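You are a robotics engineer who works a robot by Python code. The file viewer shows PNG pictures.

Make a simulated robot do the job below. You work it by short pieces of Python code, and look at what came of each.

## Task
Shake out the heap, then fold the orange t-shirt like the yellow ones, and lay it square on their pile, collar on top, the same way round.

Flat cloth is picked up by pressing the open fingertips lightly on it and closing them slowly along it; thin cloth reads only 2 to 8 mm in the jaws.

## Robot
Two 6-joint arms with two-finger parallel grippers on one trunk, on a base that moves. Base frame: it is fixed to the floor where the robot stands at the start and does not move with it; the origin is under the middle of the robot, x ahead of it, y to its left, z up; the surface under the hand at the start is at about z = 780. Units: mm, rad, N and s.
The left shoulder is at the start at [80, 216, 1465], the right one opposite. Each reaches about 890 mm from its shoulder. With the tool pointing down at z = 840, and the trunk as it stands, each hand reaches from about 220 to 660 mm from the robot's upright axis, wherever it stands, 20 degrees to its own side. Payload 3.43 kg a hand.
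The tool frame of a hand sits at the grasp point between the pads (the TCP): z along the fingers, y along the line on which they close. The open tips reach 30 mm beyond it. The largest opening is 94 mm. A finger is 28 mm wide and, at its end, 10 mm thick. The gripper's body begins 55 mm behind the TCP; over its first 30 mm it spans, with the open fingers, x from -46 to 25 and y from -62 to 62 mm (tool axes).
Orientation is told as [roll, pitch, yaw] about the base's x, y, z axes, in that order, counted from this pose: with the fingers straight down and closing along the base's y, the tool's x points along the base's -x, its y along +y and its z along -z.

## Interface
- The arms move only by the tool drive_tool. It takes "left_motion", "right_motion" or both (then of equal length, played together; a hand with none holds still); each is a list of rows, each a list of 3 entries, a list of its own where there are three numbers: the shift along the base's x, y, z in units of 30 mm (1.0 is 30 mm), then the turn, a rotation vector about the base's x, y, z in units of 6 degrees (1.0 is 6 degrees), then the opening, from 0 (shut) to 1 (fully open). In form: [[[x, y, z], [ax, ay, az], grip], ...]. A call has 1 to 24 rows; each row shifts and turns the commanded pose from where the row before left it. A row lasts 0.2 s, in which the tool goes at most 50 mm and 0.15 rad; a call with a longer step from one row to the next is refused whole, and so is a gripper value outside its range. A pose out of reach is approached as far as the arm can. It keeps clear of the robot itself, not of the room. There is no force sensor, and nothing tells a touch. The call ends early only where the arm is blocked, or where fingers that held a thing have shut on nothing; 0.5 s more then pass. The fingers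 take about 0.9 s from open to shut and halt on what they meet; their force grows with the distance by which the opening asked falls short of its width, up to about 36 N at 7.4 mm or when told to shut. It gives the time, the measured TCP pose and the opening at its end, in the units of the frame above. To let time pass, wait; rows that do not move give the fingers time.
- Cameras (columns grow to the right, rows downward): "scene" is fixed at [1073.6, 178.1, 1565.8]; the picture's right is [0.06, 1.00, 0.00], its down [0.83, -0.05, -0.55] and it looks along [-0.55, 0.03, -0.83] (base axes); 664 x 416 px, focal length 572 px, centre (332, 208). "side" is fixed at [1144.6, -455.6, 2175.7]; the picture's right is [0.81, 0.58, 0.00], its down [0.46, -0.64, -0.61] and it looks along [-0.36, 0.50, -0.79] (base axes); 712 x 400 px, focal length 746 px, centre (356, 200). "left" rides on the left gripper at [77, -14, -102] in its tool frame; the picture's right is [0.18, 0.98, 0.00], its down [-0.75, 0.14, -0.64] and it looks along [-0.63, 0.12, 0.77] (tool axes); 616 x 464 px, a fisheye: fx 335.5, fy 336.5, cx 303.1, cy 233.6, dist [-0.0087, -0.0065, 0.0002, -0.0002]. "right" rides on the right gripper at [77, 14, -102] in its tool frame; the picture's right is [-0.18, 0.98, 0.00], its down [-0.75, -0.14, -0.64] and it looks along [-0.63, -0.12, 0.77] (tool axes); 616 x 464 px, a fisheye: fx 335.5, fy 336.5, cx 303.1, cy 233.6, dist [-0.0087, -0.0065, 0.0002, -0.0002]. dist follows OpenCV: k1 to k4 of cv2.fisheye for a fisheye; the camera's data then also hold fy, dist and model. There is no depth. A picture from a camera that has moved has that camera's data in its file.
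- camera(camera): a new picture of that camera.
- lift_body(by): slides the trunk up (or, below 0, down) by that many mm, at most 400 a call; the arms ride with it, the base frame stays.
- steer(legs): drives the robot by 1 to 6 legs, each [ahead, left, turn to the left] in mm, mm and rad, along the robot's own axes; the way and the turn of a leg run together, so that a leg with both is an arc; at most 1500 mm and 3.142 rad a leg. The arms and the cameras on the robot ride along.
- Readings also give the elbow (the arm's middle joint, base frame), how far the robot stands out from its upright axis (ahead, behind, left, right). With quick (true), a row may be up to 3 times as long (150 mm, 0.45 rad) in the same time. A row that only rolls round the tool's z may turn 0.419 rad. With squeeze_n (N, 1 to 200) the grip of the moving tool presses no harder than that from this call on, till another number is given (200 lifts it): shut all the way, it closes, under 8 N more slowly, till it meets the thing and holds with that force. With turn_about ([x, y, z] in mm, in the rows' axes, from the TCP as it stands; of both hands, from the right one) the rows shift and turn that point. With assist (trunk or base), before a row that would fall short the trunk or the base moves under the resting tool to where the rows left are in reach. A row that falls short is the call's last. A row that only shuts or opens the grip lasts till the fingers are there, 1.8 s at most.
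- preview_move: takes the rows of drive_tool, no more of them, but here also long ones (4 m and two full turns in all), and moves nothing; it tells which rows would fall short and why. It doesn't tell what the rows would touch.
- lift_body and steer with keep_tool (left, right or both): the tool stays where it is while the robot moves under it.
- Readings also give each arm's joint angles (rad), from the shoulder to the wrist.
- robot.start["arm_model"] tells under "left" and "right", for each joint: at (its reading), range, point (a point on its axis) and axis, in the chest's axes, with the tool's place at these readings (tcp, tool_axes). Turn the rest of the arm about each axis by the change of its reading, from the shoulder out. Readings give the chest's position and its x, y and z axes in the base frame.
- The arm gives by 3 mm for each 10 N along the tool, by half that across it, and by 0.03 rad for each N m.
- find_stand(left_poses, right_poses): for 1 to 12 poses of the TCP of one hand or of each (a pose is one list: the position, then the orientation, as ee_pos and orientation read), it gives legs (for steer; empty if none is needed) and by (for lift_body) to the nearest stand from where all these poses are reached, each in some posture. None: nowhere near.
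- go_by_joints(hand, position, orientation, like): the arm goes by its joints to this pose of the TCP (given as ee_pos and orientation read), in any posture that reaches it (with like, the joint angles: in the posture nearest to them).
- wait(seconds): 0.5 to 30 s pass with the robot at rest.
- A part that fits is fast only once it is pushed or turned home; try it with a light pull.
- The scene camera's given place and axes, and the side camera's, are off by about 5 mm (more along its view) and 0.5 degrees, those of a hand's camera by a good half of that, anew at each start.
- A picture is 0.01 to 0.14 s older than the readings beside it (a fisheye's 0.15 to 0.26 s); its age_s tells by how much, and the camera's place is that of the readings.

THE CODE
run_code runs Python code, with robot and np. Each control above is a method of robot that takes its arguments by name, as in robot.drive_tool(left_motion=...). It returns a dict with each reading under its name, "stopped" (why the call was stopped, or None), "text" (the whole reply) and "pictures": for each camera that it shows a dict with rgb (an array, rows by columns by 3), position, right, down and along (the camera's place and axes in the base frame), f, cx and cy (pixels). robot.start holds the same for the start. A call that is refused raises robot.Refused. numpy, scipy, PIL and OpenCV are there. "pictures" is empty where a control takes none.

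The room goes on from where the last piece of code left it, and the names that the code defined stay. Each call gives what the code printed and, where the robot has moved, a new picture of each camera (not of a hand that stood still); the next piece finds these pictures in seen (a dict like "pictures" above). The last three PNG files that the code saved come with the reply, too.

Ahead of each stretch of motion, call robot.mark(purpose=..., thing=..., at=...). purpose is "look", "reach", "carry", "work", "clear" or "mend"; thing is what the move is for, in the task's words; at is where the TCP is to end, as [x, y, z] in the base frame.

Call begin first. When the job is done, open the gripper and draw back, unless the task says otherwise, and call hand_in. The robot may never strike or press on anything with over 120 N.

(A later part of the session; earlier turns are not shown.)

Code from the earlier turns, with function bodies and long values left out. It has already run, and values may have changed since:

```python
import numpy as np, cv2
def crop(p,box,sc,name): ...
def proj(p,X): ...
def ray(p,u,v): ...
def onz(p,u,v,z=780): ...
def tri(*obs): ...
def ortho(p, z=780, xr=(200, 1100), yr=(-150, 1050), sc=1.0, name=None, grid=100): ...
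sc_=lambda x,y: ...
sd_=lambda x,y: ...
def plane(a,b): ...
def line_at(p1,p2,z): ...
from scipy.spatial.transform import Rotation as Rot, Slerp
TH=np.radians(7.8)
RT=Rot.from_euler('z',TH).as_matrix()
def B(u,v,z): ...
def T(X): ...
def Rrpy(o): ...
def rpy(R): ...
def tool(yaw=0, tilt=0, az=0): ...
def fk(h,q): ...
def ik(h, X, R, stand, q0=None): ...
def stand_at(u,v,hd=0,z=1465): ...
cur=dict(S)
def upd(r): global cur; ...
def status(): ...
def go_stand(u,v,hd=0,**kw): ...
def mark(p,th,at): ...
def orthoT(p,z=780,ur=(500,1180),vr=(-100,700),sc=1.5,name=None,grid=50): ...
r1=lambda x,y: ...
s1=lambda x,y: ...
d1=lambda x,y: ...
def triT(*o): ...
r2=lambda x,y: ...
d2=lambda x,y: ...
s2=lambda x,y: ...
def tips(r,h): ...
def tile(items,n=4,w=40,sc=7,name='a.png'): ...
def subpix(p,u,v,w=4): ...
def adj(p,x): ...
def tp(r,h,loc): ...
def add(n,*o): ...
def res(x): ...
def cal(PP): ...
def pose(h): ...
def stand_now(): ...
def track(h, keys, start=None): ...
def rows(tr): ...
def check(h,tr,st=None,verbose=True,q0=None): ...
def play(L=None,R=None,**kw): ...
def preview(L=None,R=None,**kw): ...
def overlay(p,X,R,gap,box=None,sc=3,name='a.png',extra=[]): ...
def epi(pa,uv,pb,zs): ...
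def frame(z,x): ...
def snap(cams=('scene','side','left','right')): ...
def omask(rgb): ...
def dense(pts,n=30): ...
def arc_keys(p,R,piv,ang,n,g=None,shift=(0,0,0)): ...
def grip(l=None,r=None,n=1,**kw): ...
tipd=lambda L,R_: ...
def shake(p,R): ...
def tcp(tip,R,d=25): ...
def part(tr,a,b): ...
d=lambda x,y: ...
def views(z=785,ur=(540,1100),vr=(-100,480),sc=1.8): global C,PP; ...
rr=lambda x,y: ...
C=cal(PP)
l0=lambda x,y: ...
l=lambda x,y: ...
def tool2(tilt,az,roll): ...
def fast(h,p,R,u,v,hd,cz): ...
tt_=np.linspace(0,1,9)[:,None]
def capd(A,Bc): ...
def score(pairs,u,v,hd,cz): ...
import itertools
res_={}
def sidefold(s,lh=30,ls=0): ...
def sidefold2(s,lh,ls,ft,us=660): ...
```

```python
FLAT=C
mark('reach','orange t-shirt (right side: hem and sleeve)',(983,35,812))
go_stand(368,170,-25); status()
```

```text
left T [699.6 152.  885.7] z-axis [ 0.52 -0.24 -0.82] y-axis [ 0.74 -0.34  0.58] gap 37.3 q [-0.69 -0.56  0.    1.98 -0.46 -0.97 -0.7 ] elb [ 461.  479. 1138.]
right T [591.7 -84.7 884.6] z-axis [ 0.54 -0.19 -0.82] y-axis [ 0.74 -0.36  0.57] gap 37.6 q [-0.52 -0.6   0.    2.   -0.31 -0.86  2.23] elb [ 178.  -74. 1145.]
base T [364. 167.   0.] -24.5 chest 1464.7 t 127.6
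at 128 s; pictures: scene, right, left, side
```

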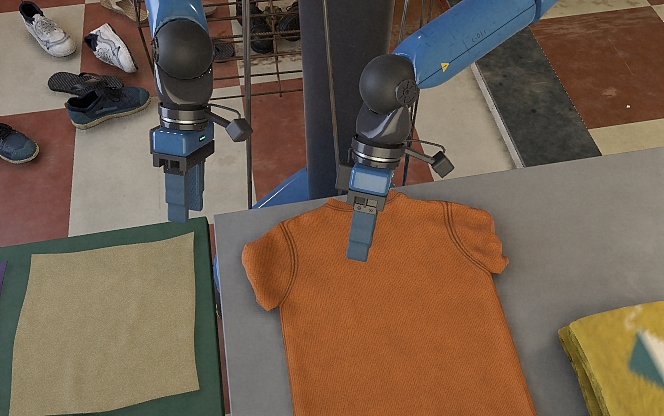

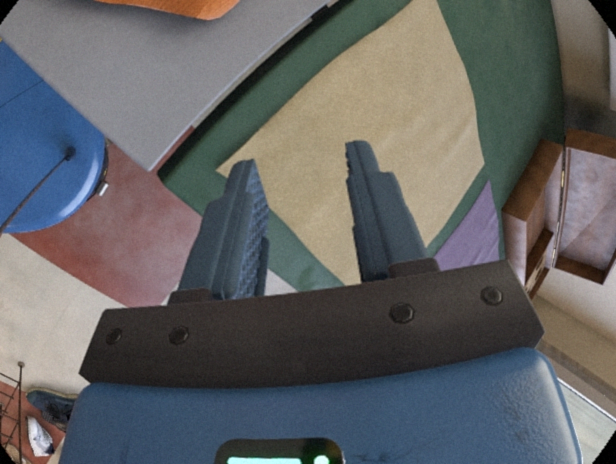

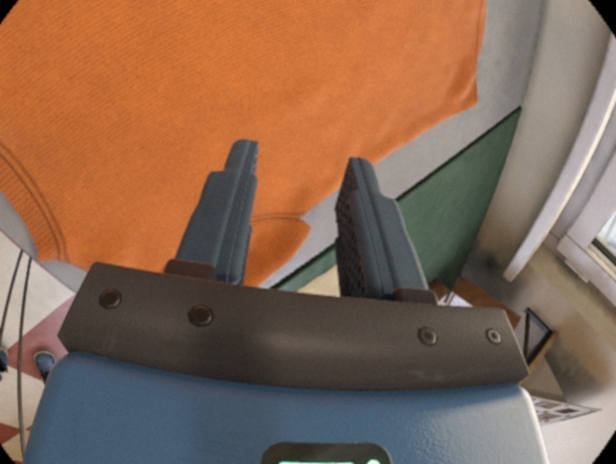

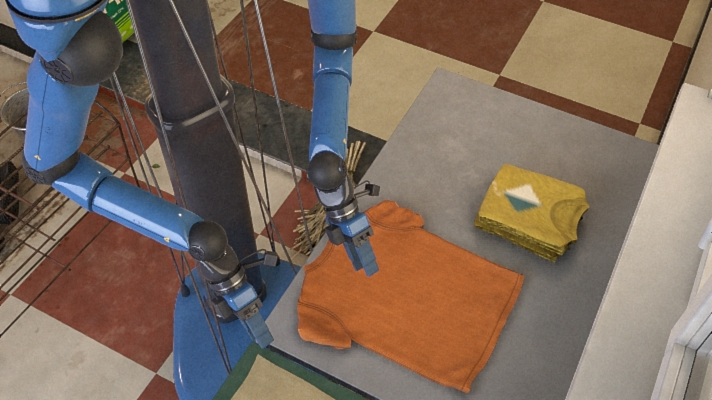

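```python
def pinch_tcp(Pin,R,g,inward):
    Rt=RT.T@R; y=Rt[:,1]*np.sign(Rt[:,1]@np.array(inward,float))
    return np.array(Pin,float)-30*Rt[:,2]-g/2*y
RH=tool(0,7,90); RS=tool(0,9,90)
PH=np.array([972,52,784.]); PS=np.array([672,8,787.])
aH=pinch_tcp(PH,RH,50,(0,1,0)); aS=pinch_tcp(PS,RS,54,(0,1,0)); print(aH,aS)
L=track('left',[(7,(840,110,935),tool(-55,18,-25),0.5),(14,aH+[0,0,140],RH,50/94)])
R_=track('right',[(7,(625,-60,935),tool(-55,16,0),0.5),(14,aS+[0,0,140],RS,54/94)])
QL,_=check('left',L);QR,_=check('right',R_); preview(L,R_)
st=list(stand_now()); st[3]-=90
print(ik('left',B(*aH),RH,st,QL[-1])[:2],ik('right',B(*aS),RS,st,QR[-1])[:2])
```

```text
[972.          23.53026591 810.72965096] [672.         -23.36061915 812.40691966]
left rows 14 max step 23.8 0.154 ik err 0.0 at 10 max dq 0.21 q end [-0.22  0.61  0.    0.96 -0.1  -1.65  0.64] min elbow z 1101.0
right rows 14 max step 10.5 0.152 ik err 0.0 at 4 max dq 0.26 q end [-0.44 -0.08  0.    1.94  0.16 -1.85  0.05] min elbow z 1101.0
every row is in reach
(array([-0.21943824,  0.66469166,  0.        ,  0.70913368, -0.09782883,
       -1.44870613,  0.66304579]), np.float64(3.303446336971306e-13)) (array([-0.43520832, -0.09200202,  0.        ,  1.79171487,  0.15841971,
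       -1.69741642,  0.02735443]), np.float64(9.845505988090734e-12))
at 128 s; pictures: scene, side
```

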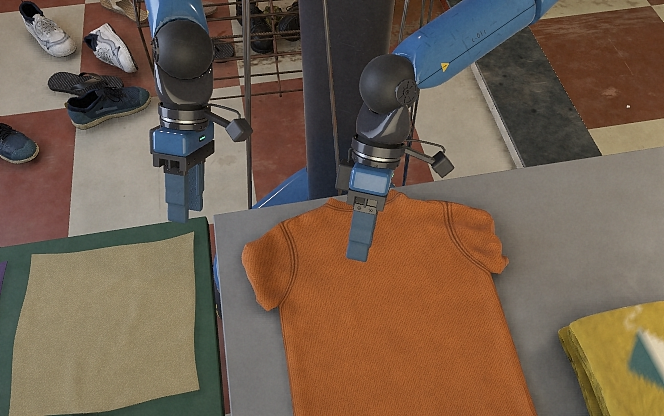

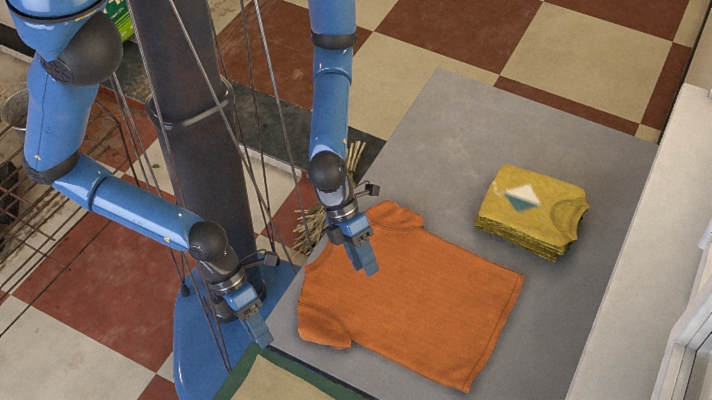

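```python
L=track('left',[(8,(840,110,935),tool(-55,18,-25),0.5),(16,aH+[0,0,140],RH,50/94)])
R_=track('right',[(8,(625,-60,935),tool(-55,16,0),0.5),(16,aS+[0,0,140],RS,54/94)])
mark('reach','orange t-shirt (right side: hem and sleeve)',aH)
play(L,R_); upd(robot.lift_body(by=-90)); status()
PP=snap(); C=cal(PP)
overlay(C['left'],aH,RH,50,(150,0,450,260),3.4,'a.png'); overlay(C['right'],aS,RS,54,(150,0,450,260),3.4,'b.png')
```

```text
left off [ 2.3 -0.2 -0. ] 0.1
right off [ 1.6 -0.9 -0.5] 0.2
left T [973.6  23.6 861.2] z-axis [ 0.    0.12 -0.99] y-axis [-0.    0.99  0.12] gap 48.3 q [-0.22  0.6   0.    0.98 -0.1  -1.66  0.64] elb [ 719.  190. 1098.]
right T [674.2 -24.5 862.3] z-axis [ 0.    0.15 -0.99] y-axis [0.   0.99 0.15] gap 54.6 q [-0.44 -0.08  0.    1.94  0.16 -1.85  0.06] elb [ 358.  -59. 1011.]
base T [371. 173.   0.] -24.6 chest 1374.8 t 134.0
at 134 s; pictures: scene, right, left, side, a.png, b.png
```

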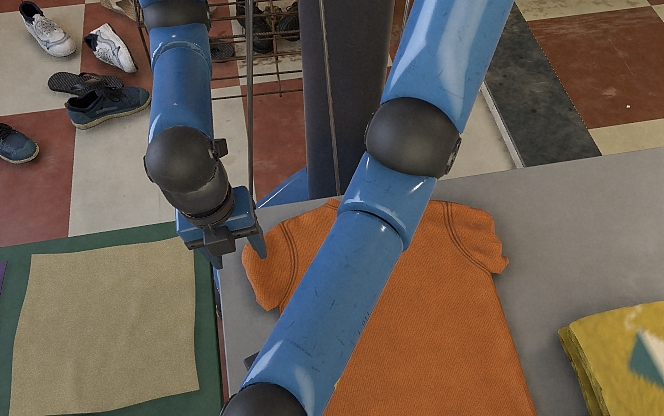

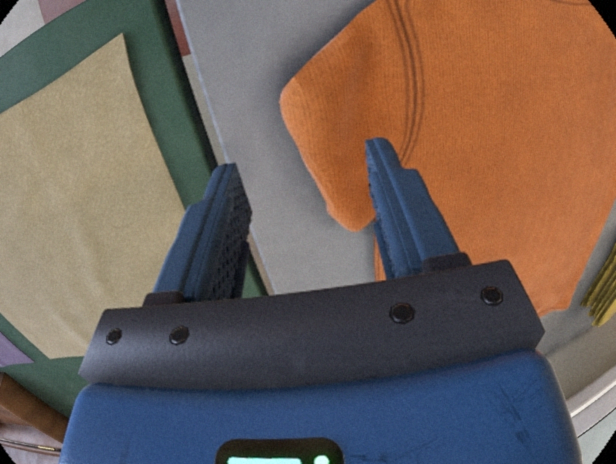

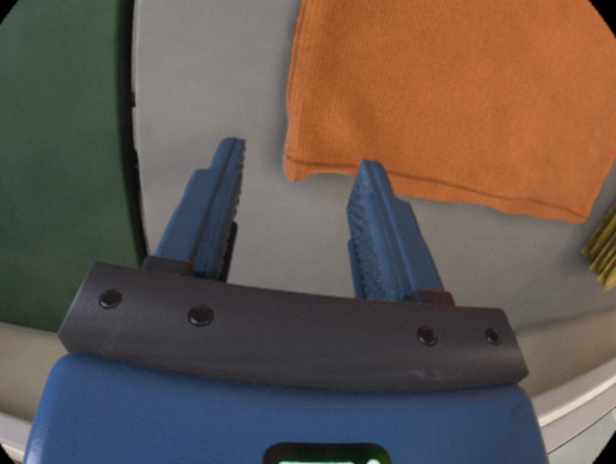

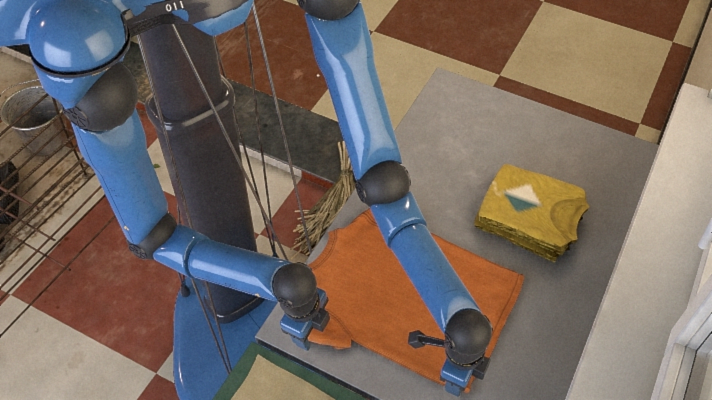

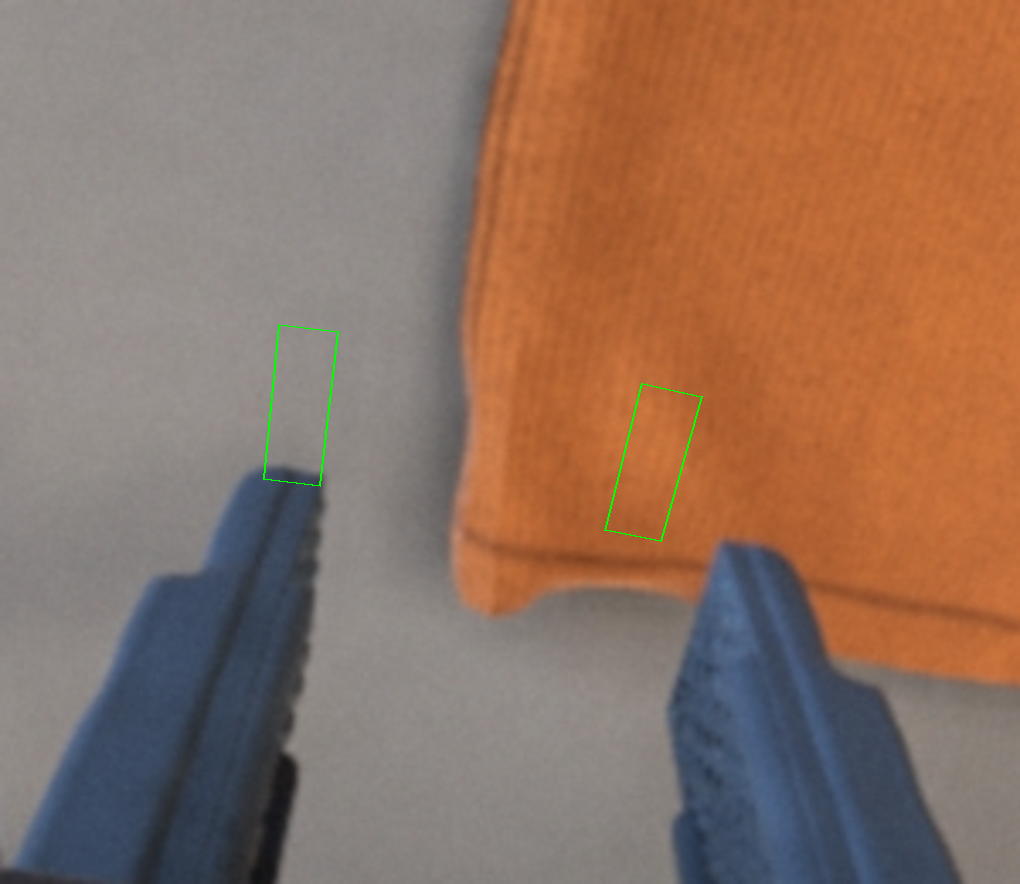

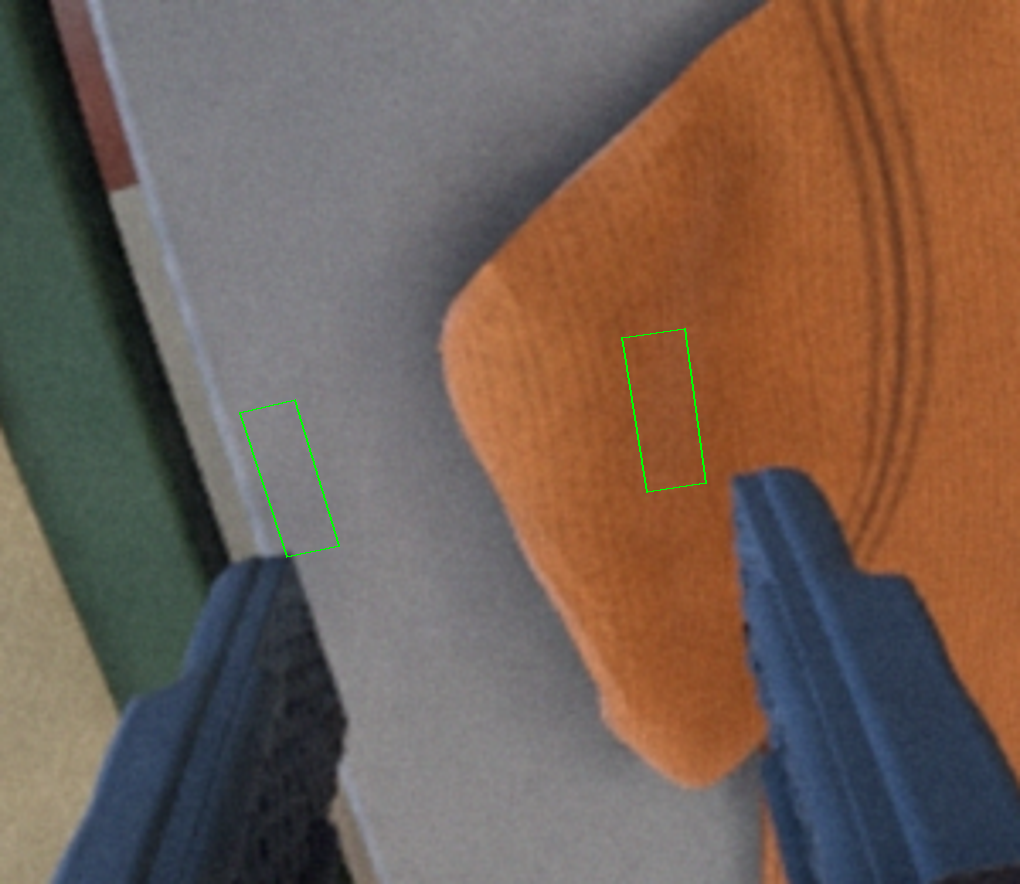

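```python
PH=np.array([972,52,784.]); PS=np.array([670,9,787.5])
aH=pinch_tcp(PH,RH,42,(0,1,0)); aS=pinch_tcp(PS,RS,46,(0,1,0))
L=track('left',[(3,aH+[0,0,6],RH,42/94),(4,aH,RH,None)]); R_=track('right',[(3,aS+[0,0,6],RS,46/94),(4,aS,RS,None)])
play(L,R_); status()
```

```text
left off [ 0.5 -0.3  2.4] 0.2
right off [-0.6  0.5  1.4] 0.3
left T [972.5  27.2 813.6] z-axis [ 0.    0.12 -0.99] y-axis [-0.    0.99  0.12] gap 42.2 q [-0.21  0.64  0.    0.77 -0.1  -1.48  0.65] elb [ 727.  186. 1105.]
right T [669.4 -17.9 814.9] z-axis [ 0.    0.16 -0.99] y-axis [0.   0.99 0.16] gap 45.6 q [-0.46 -0.1   0.    1.81  0.16 -1.7   0.05] elb [ 350.  -59. 1011.]
base T [371. 173.   0.] -24.6 chest 1375.0 t 135.1
at 135 s; pictures: scene, right, left, side
```

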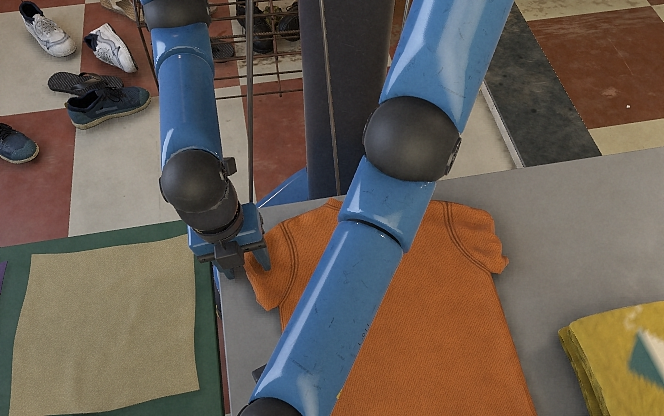

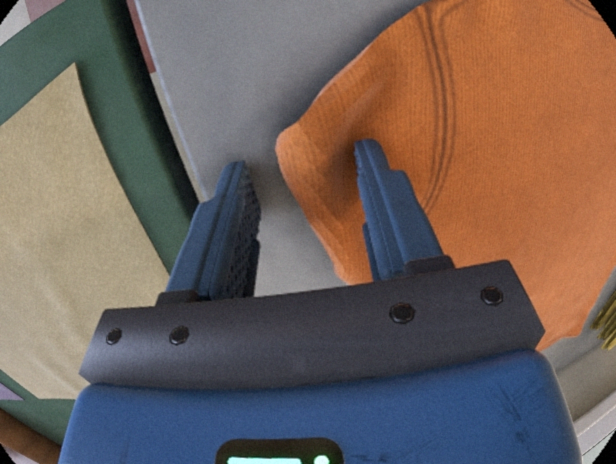

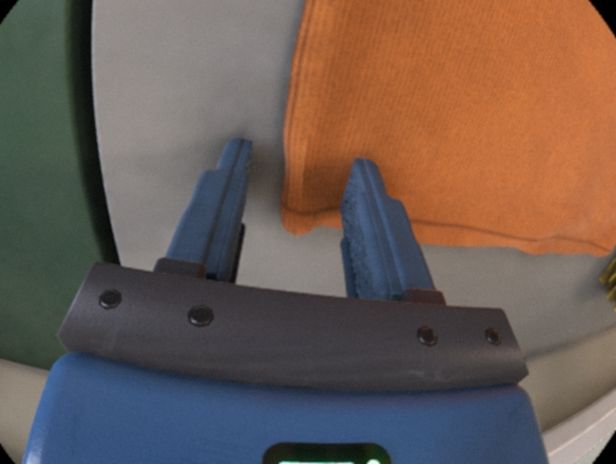

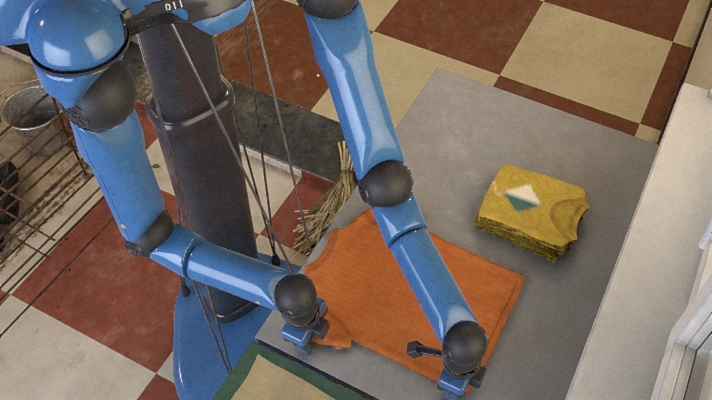

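```python
def closing(h,Pin,R,g0,inward,g1=8,n=5):
    ks=[(i,pinch_tcp(Pin,R,g0+(g1-g0)*i/n,inward),R,(g0+(g1-g0)*i/n)/94 if i<n else 0.0) for i in range(1,n+1)]
    ks.append((n+1,None,None,0.0))
    return track(h,ks,start=(pinch_tcp(Pin,R,g0,inward),R))
L=closing('left',PH,RH,42,(0,1,0)); R_=closing('right',PS,RS,46,(0,1,0),g1=12)
play(L,R_,squeeze_n=18); status(); LC,RC=L,R_
```

```text
left off [ 0.1 -0.2  0.2] 0.3
right off [-0.4  0.  -0.5] 0.4
left T [972.1  44.2 813.5] z-axis [-0.    0.12 -0.99] y-axis [0.   0.99 0.12] gap 2.5 q [-0.19  0.58  0.    0.87 -0.09 -1.52  0.62] elb [ 719.  200. 1093.]
right T [669.6  -1.6 815.7] z-axis [-0.    0.16 -0.99] y-axis [-0.    0.99  0.16] gap 4.1 q [-0.51 -0.1   0.    1.81  0.16 -1.7   0.09] elb [ 351.  -59. 1011.]
base T [371. 173.   0.] -24.6 chest 1374.8 t 137.8
at 138 s; pictures: scene, right, left, side
```

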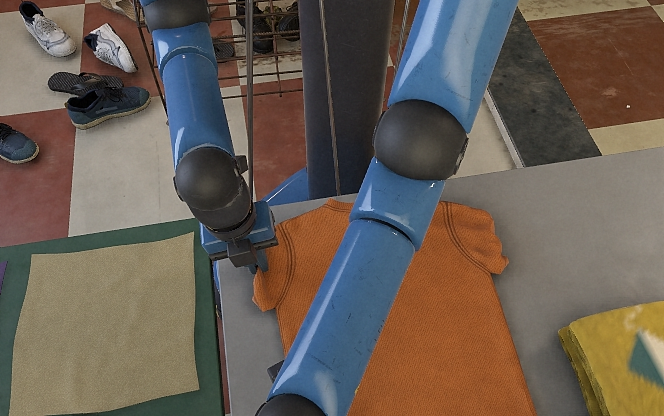

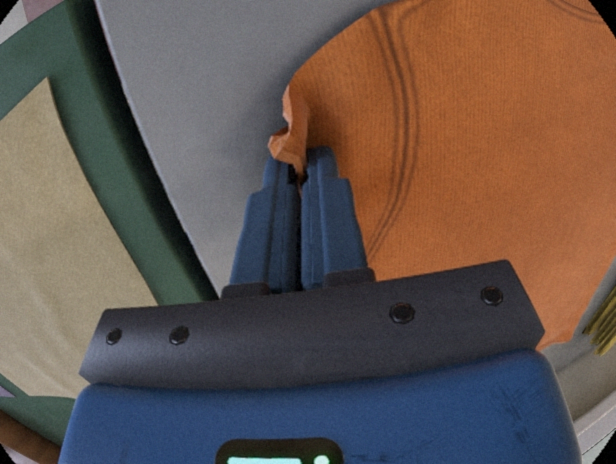

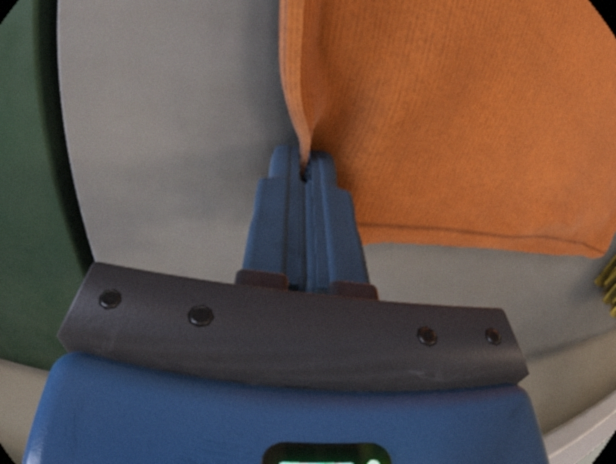

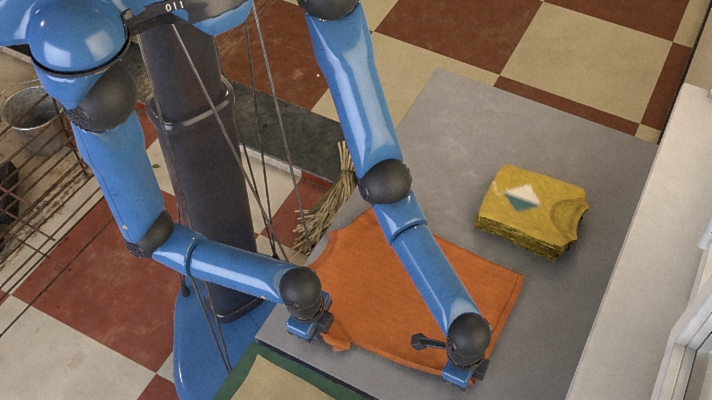

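```python
def foldkeys(u,v0,v1,z0,z1,Ra,Rb,n,k=1.0,u1=None):
    ks=[]; sl=Slerp([0,1],Rot.from_matrix([Ra,Rb])); r=abs(v1-v0)/2; u1=u if u1 is None else u1
    for i in range(1,n+1):
        f=i/n; f=0.6*f+0.4*(1-np.cos(np.pi*f))/2; th=np.pi*f; Rm=sl(f).as_matrix()
        tip=np.array([u+(u1-u)*f,(v0+v1)/2-(v1-v0)/2*np.cos(th),z0+(z1-z0)*f+k*r*np.sin(th)])
        ks.append((i,tcp(tip,Rm,30),Rm,0))
    return ks
L=track('left',foldkeys(972,49,134,784,800,RH,tool(0,35,-90),13,1.1)); R_=track('right',foldkeys(670,4,182,786,801,RS,tool(0,0,0),13,0.95))
check('left',L);check('right',R_); preview(L,R_)
b=cur['robot x, y, heading']; bt=T([b[0],b[1],0])
print(score([((a,b_),(c,d_)) for a,b_,c,d_ in zip(L[0],L[1],R_[0],R_[1])],bt[0],bt[1],np.degrees(b[2]-TH),cur['chest position'][2]))
```

```text
left rows 13 max step 14.8 0.069 ik err 0.0 at 0 max dq 0.09 q end [ 0.28  0.26  0.    1.3   0.61 -1.48  0.11] min elbow z 1034.0
right rows 13 max step 26.8 0.015 ik err 0.0 at 6 max dq 0.08 q end [-1.08  0.12  0.    1.62  0.   -1.74  0.65] min elbow z 1011.0
right hand would fall short: row 10, 11, 12, 13 (row 10: the arm would meet the robot's body; short by 19.0 mm and 0.017 rad; no clear posture reaches the last pose from here; it does with the base 0.0 mm ahead and 100.0 to the left; it does with the tool turned by [0.262, 0.035, 0.0] rad about the base axes; with assist the robot looks for a place from which the rows are in reach)
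None
at 138 s; pictures: scene, side
```

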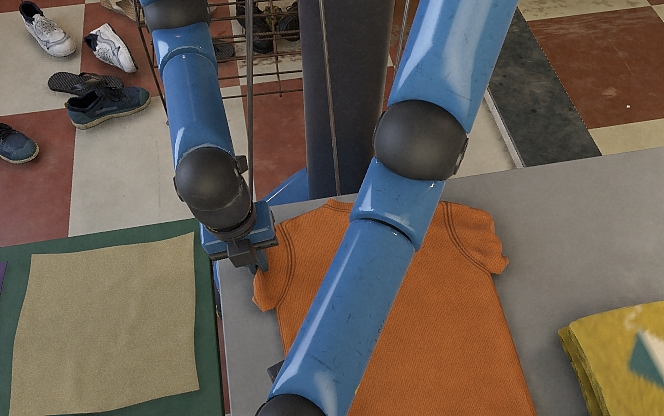

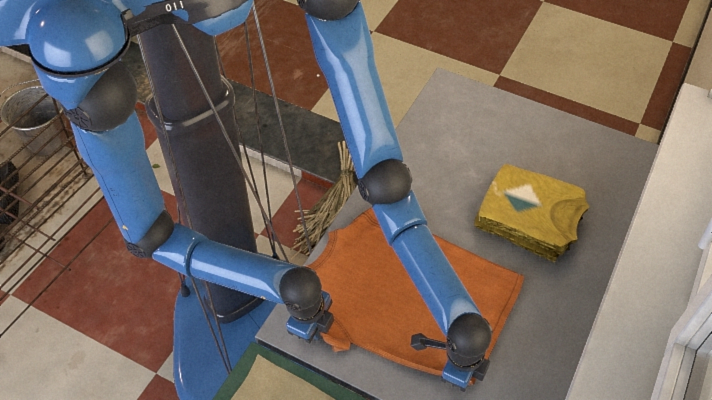

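```python
def caps_of(h,p,R,q0):
    q,e,pts=ik(h,B(*p),R,stand_now(),q0); pts=pts@RT; Rt=RT.T@R; z=Rt[:,2]; hb=p-70*z; cam=p+Rt@np.array([77,0,-105])
    return q,e,[(pts[1],pts[3],62),(pts[3],pts[5],48),(pts[5],hb,52),(hb-50*Rt[:,1],hb+50*Rt[:,1],35),(cam,cam,25),(hb,p+25*z,25)]
def clear(L,R_):
    ql=cur['left_joint angles'];qr=cur['right_joint angles'];o=[]
    for a,b,c,d in zip(L[0],L[1],R_[0],R_[1]):
        ql,_,A=caps_of('left',a,b,ql); qr,_,Bc=caps_of('right',c,d,qr); o.append(round(capd(A,Bc)))
    return o
def foldkeys(u,v0,v1,z0,z1,Ra,Rb,n,k=1.0,u1=None,lead=1.0):
    ks=[]; sl=Slerp([0,1],Rot.from_matrix([Ra,Rb])); r=abs(v1-v0)/2; u1=u if u1 is None else u1
    for i in range(1,n+1):
        f=i/n; f=0.6*f+0.4*(1-np.cos(np.pi*f))/2; th=np.pi*f; Rm=sl(min(1,f*lead)).as_matrix()
        tip=np.array([u+(u1-u)*f,(v0+v1)/2-(v1-v0)/2*np.cos(th),z0+(z1-z0)*f+k*r*np.sin(th)])
        ks.append((i,tcp(tip,Rm,30),Rm,0))
    return ks
L=track('left',foldkeys(972,49,134,784,801,RH,tool(0,42,-90),13,1.1,lead=1.45)); R_=track('right',foldkeys(670,4,182,786,801,RS,tool(0,5,90),13,0.95))
check('left',L); print(clear(L,R_)); preview(part(L,0,9),part(R_,0,9))
```

```text
left rows 13 max step 15.6 0.117 ik err 0.0 at 7 max dq 0.12 q end [ 0.33  0.26  0.    1.24  0.74 -1.46  0.02] min elbow z 1033.0
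[126, 126, 129, 126, 112, 98, 83, 68, 56, 47, 44, 48, 46, 45]
every row is in reach
at 138 s; pictures: scene, side
```

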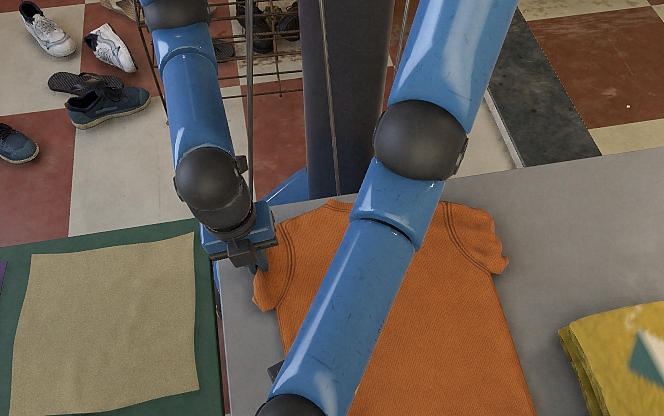

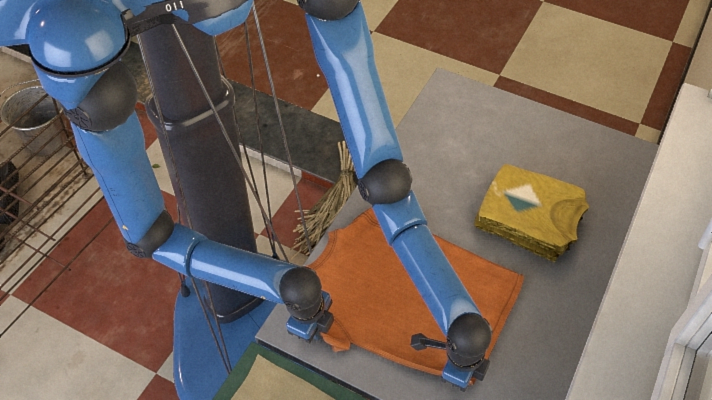

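```python
mark('work','orange t-shirt (fold the right side in)',R_[0][-1])
play(part(L,0,9),part(R_,0,9)); status(); preview(part(L,9,13),part(R_,9,13)); views()
```

```text
left off [ 0.7 -0.  -1.3] 0.2
right off [-0.2  1.1  0.2] 0.4
left T [972.7 139.6 852.6] z-axis [ 0.   -0.67 -0.75] y-axis [ 0.    0.75 -0.67] gap 2.8 q [ 0.3   0.25  0.    1.35  0.72 -1.51  0.12] elb [ 656.  317. 1033.]
right T [669.8 149.6 890.6] z-axis [-0.    0.1  -0.99] y-axis [0.01 0.99 0.1 ] gap 4.3 q [-0.96  0.06  0.    1.87  0.1  -1.88  0.57] elb [ 403.  -29. 1016.]
base T [371. 173.   0.] -24.6 chest 1374.8 t 140.2
right hand would fall short: row 2, 3, 4 (row 2: the arm would meet the robot's body; short by 18.0 mm and 0.0 rad; no clear posture reaches the last pose from here; it does with the base 0.0 mm ahead and 100.0 to the left; it does with the tool turned by [-0.035, 0.262, 0.017] rad about the base axes; with assist the robot looks for a place from which the rows are in reach)
at 140 s; pictures: scene, right, left, side, a.png, b.png
```

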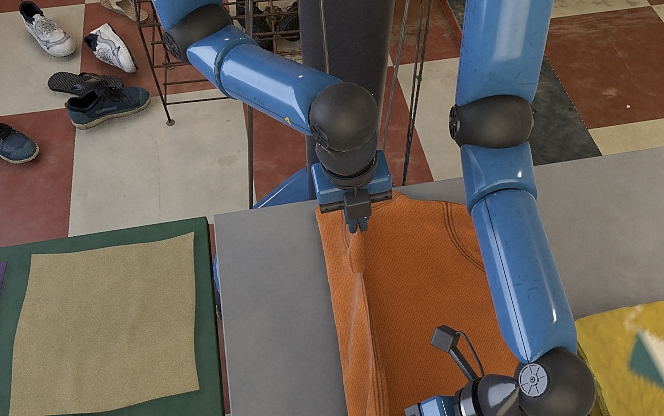

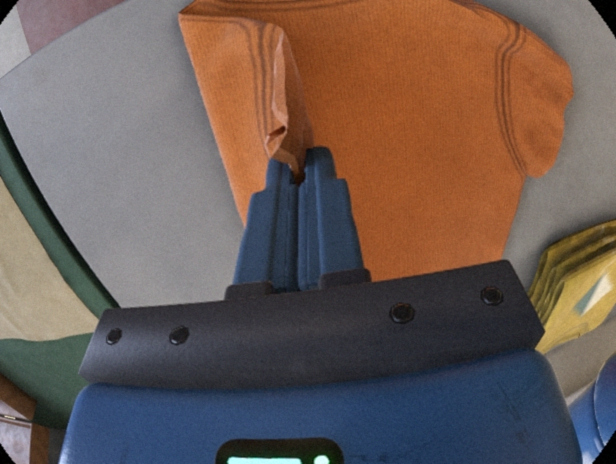

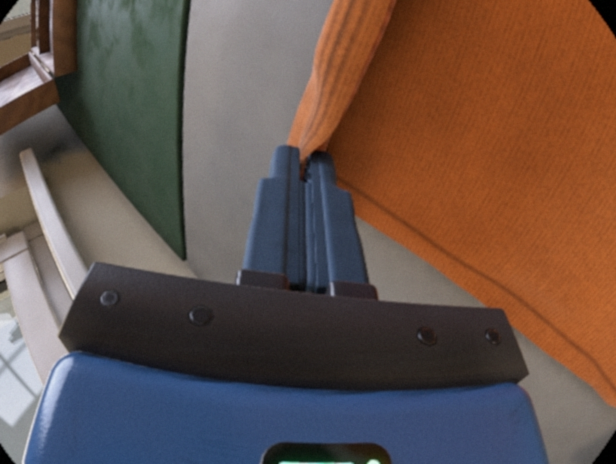

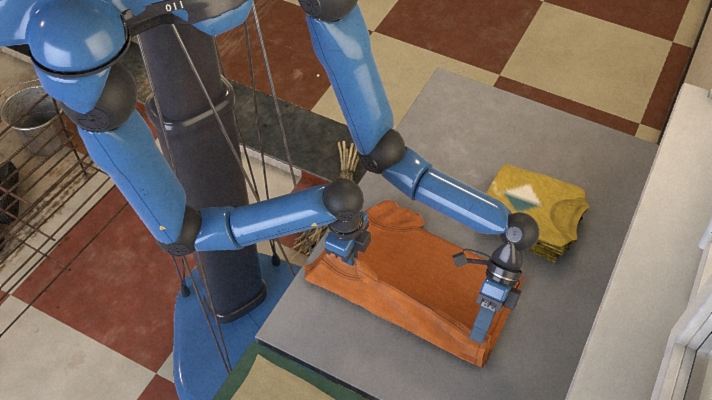

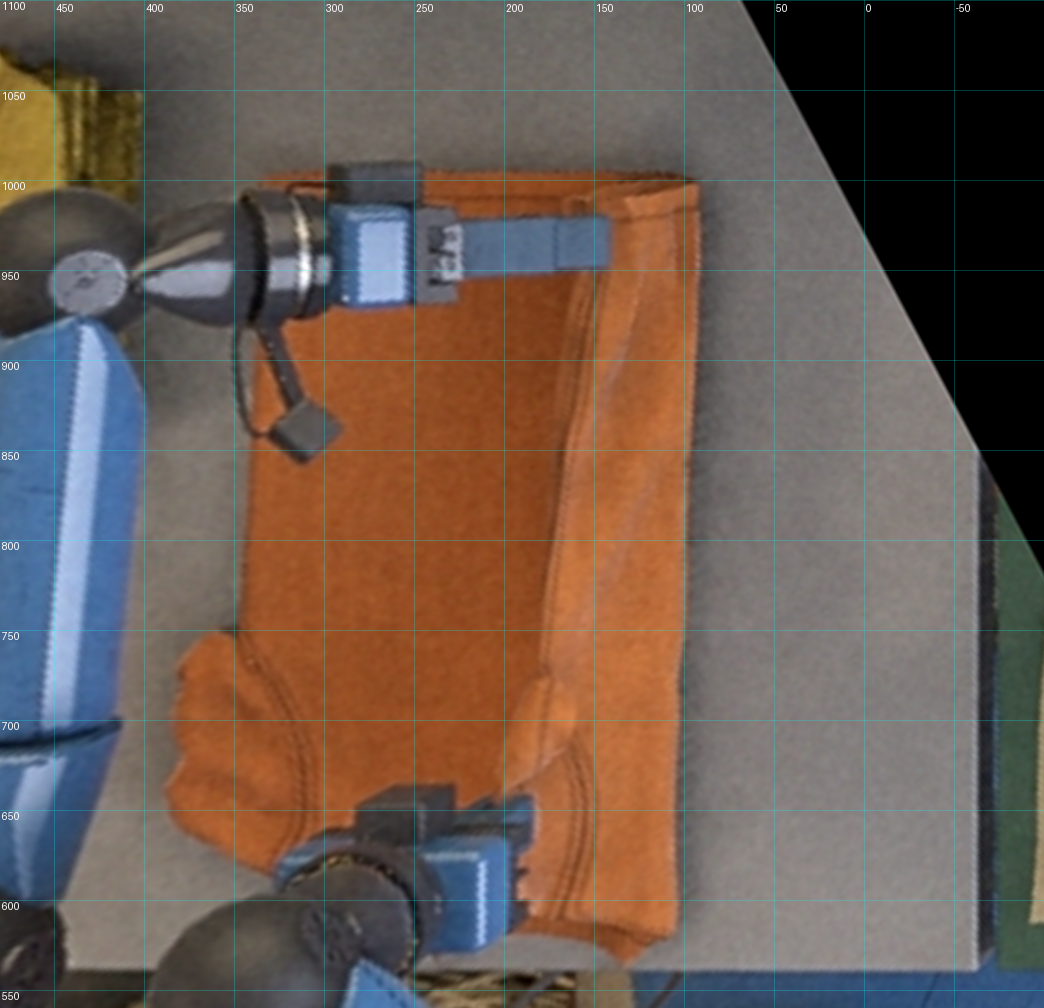

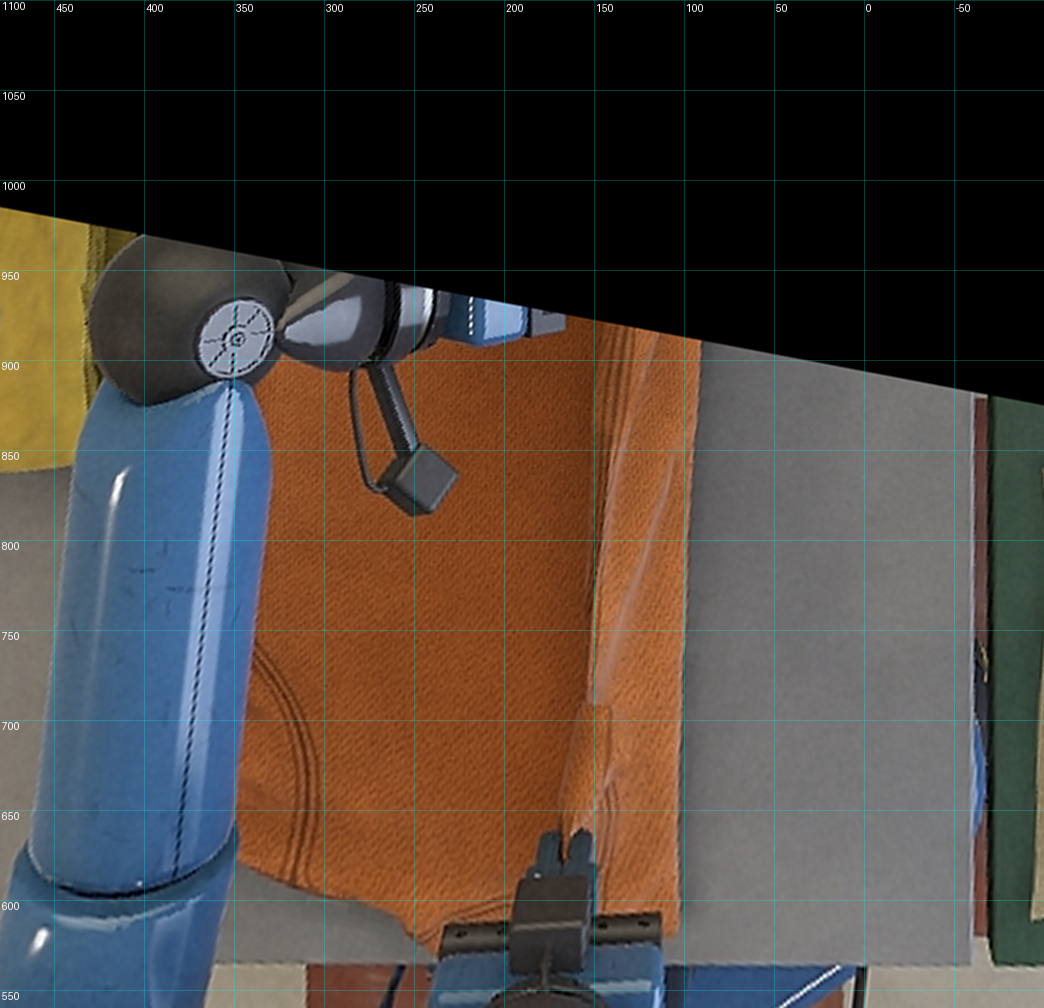

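```python
RHe=tool(0,42,-90); RSe=tool(0,11,105)
L=track('left',[(2,tcp((972,133,816),RHe,30),RHe,0),(4,tcp((972,138,801),RHe,30),RHe,0)])
R_=track('right',[(2,tcp((670,171,828),RSe,30),RSe,0),(4,tcp((670,177,800),RSe,30),RSe,0)])
print(clear(L,R_)); txt=robot.preview_move(left_motion=rows(L),right_motion=rows(R_))['text']; print(txt)
if 'every row' in txt:
    play(L,R_); status(); views()
```

```text
[46, 51, 59, 66, 73]
every row is in reach
left off [-0.2 -0.5  0.4] 0.3
right off [ 0.9 -0.7 -0.1] 0.6
left T [971.8 157.6 823.7] z-axis [ 0.   -0.67 -0.75] y-axis [ 0.    0.75 -0.67] gap 2.8 q [ 0.34  0.26  0.    1.25  0.73 -1.46  0.02] elb [ 658.  322. 1034.]
right T [672.4 170.7 829.3] z-axis [-0.05  0.18 -0.98] y-axis [-0.    0.98  0.18] gap 4.3 q [-0.96  0.08  0.    1.66  0.19 -1.68  0.54] elb [ 407.  -27. 1016.]
base T [371. 173.   0.] -24.6 chest 1374.8 t 141.6
at 142 s; pictures: scene, right, left, side, a.png, b.png
```

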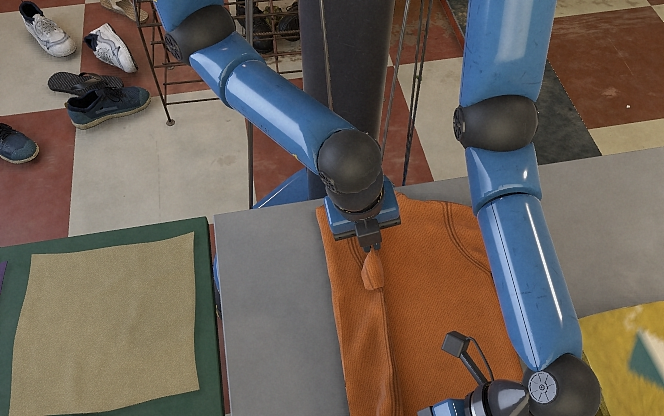

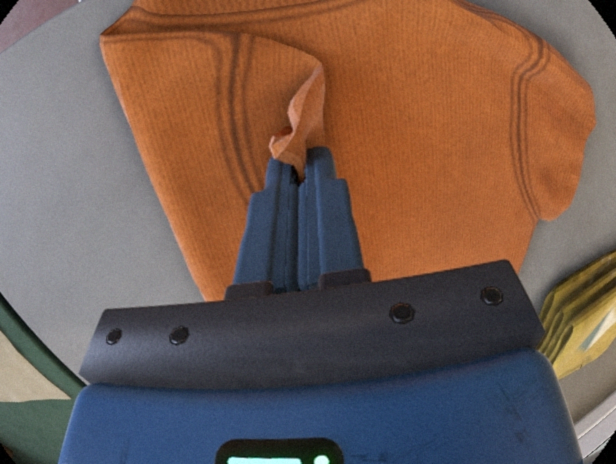

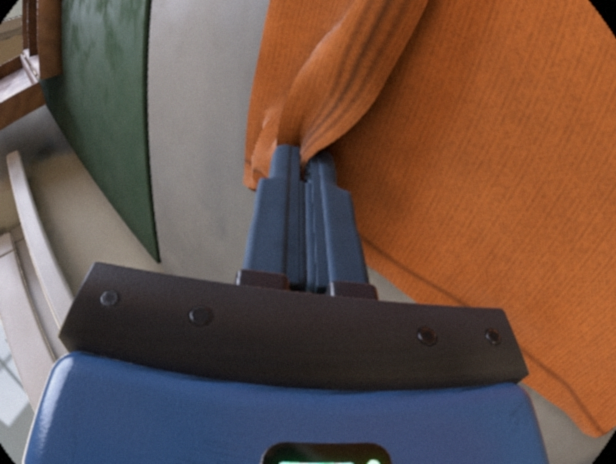

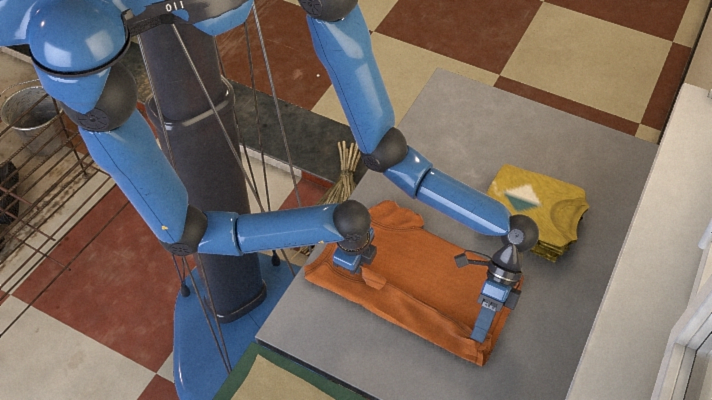

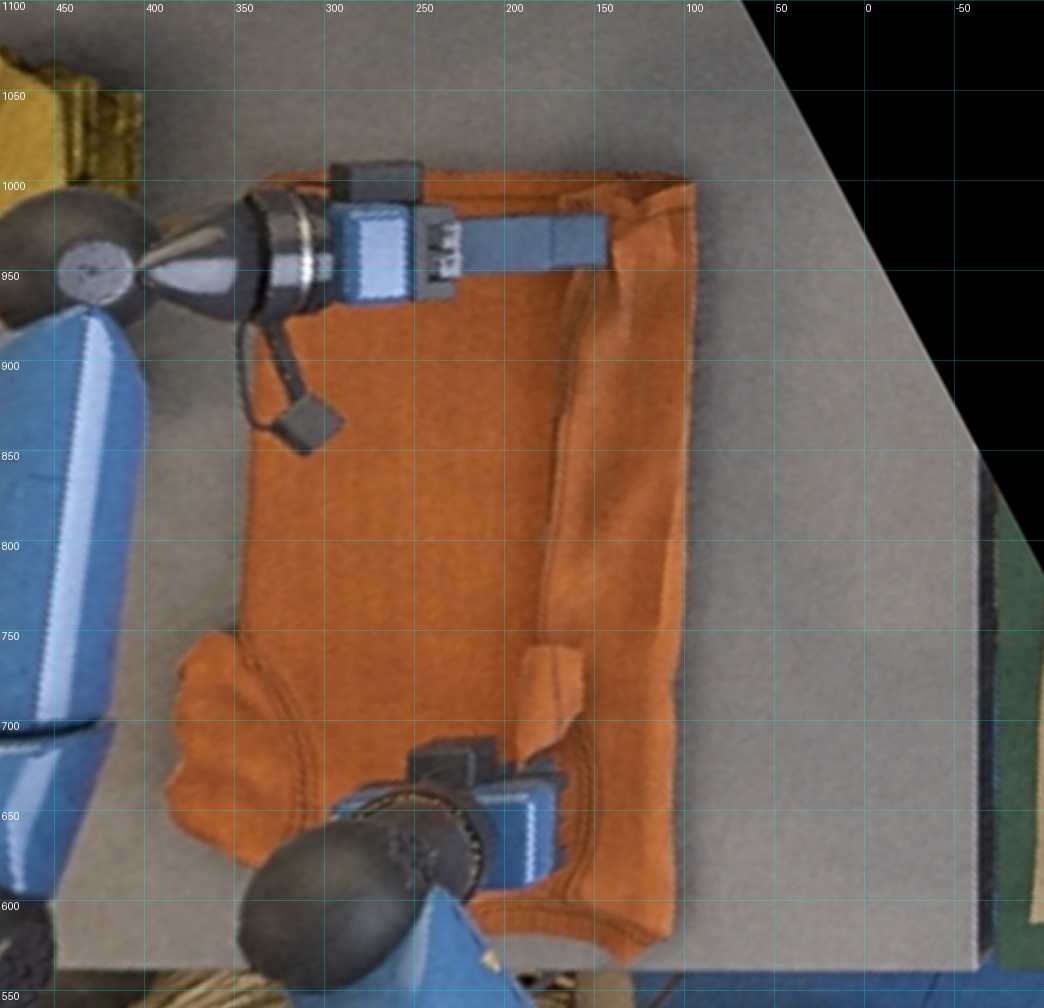

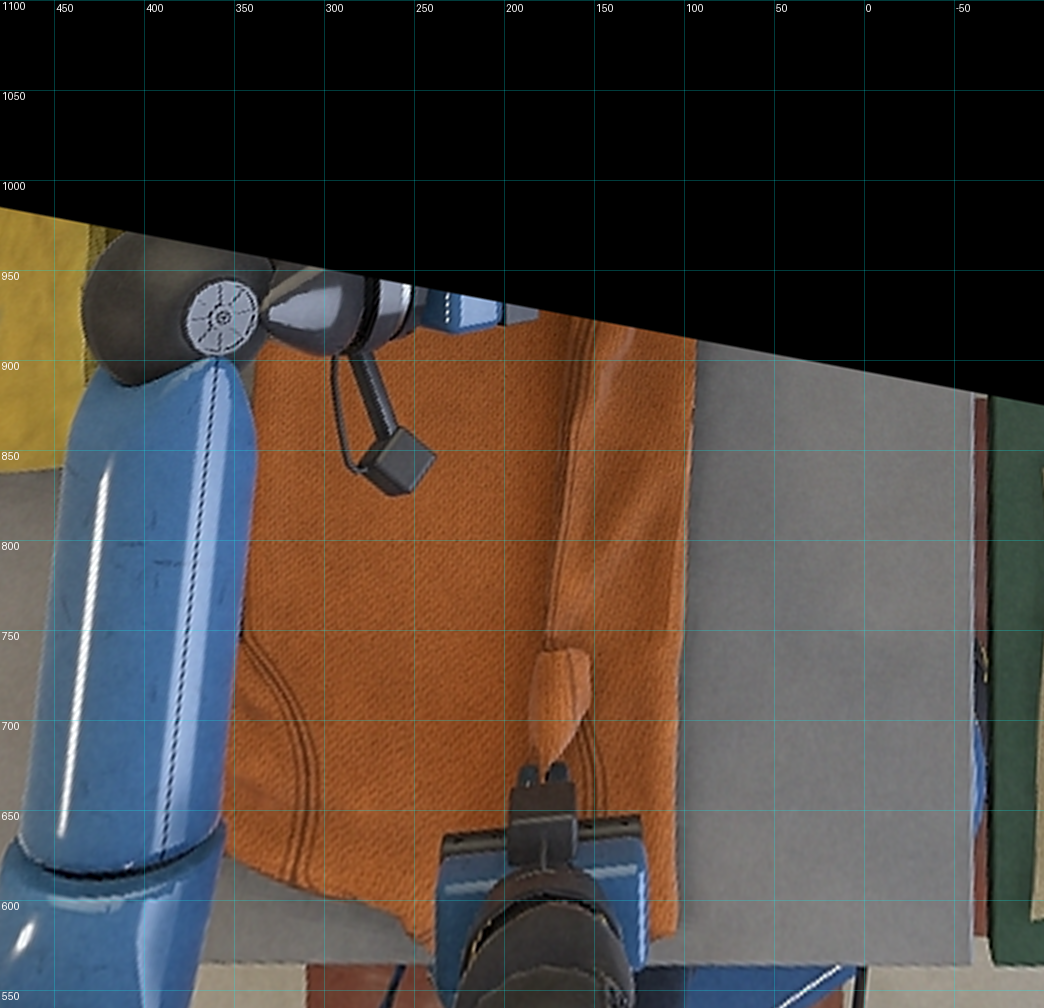

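```python
mark('clear','orange t-shirt',(672,180,880))
grip(l=0.19,r=0.26)
pl,Rl=pose('left'); pr,Rr=pose('right'); RS2=tool(0,20,100)
L=track('left',[(3,pl+[0,30,8],None,0.22),(6,pl+[0,55,60],tool(0,30,-90),0.35)])
R_=track('right',[(3,pr+[0,18,8],RS2,0.3),(6,pr+[0,24,60],RS2,0.35)])
print(clear(L,R_)); txt=robot.preview_move(left_motion=rows(L),right_motion=rows(R_))['text']; print(txt)
if 'every row' in txt: play(L,R_)
status(); views()
```

```text
gaps 17.7 24.3 t 142.4
[74, 73, 70, 68, 59, 45, 30]
every row is in reach
left off [-0.4  0.1  0.5] 0.3
right off [ 0.1 -0.2 -0.2] 0.5
left T [971.5 212.8 883.8] z-axis [ 0.   -0.5  -0.87] y-axis [-0.    0.87 -0.5 ] gap 32.7 q [ 0.39  0.24  0.    1.54  0.53 -1.73  0.14] elb [ 654.  328. 1032.]
right T [671.6 194.7 889. ] z-axis [-0.06  0.33 -0.94] y-axis [0.02 0.94 0.33] gap 31.4 q [-0.94  0.09  0.    1.81  0.33 -1.76  0.6 ] elb [ 410.  -26. 1017.]
base T [371. 173.   0.] -24.6 chest 1374.8 t 144.2
at 144 s; pictures: scene, right, left, side, a.png, b.png
```

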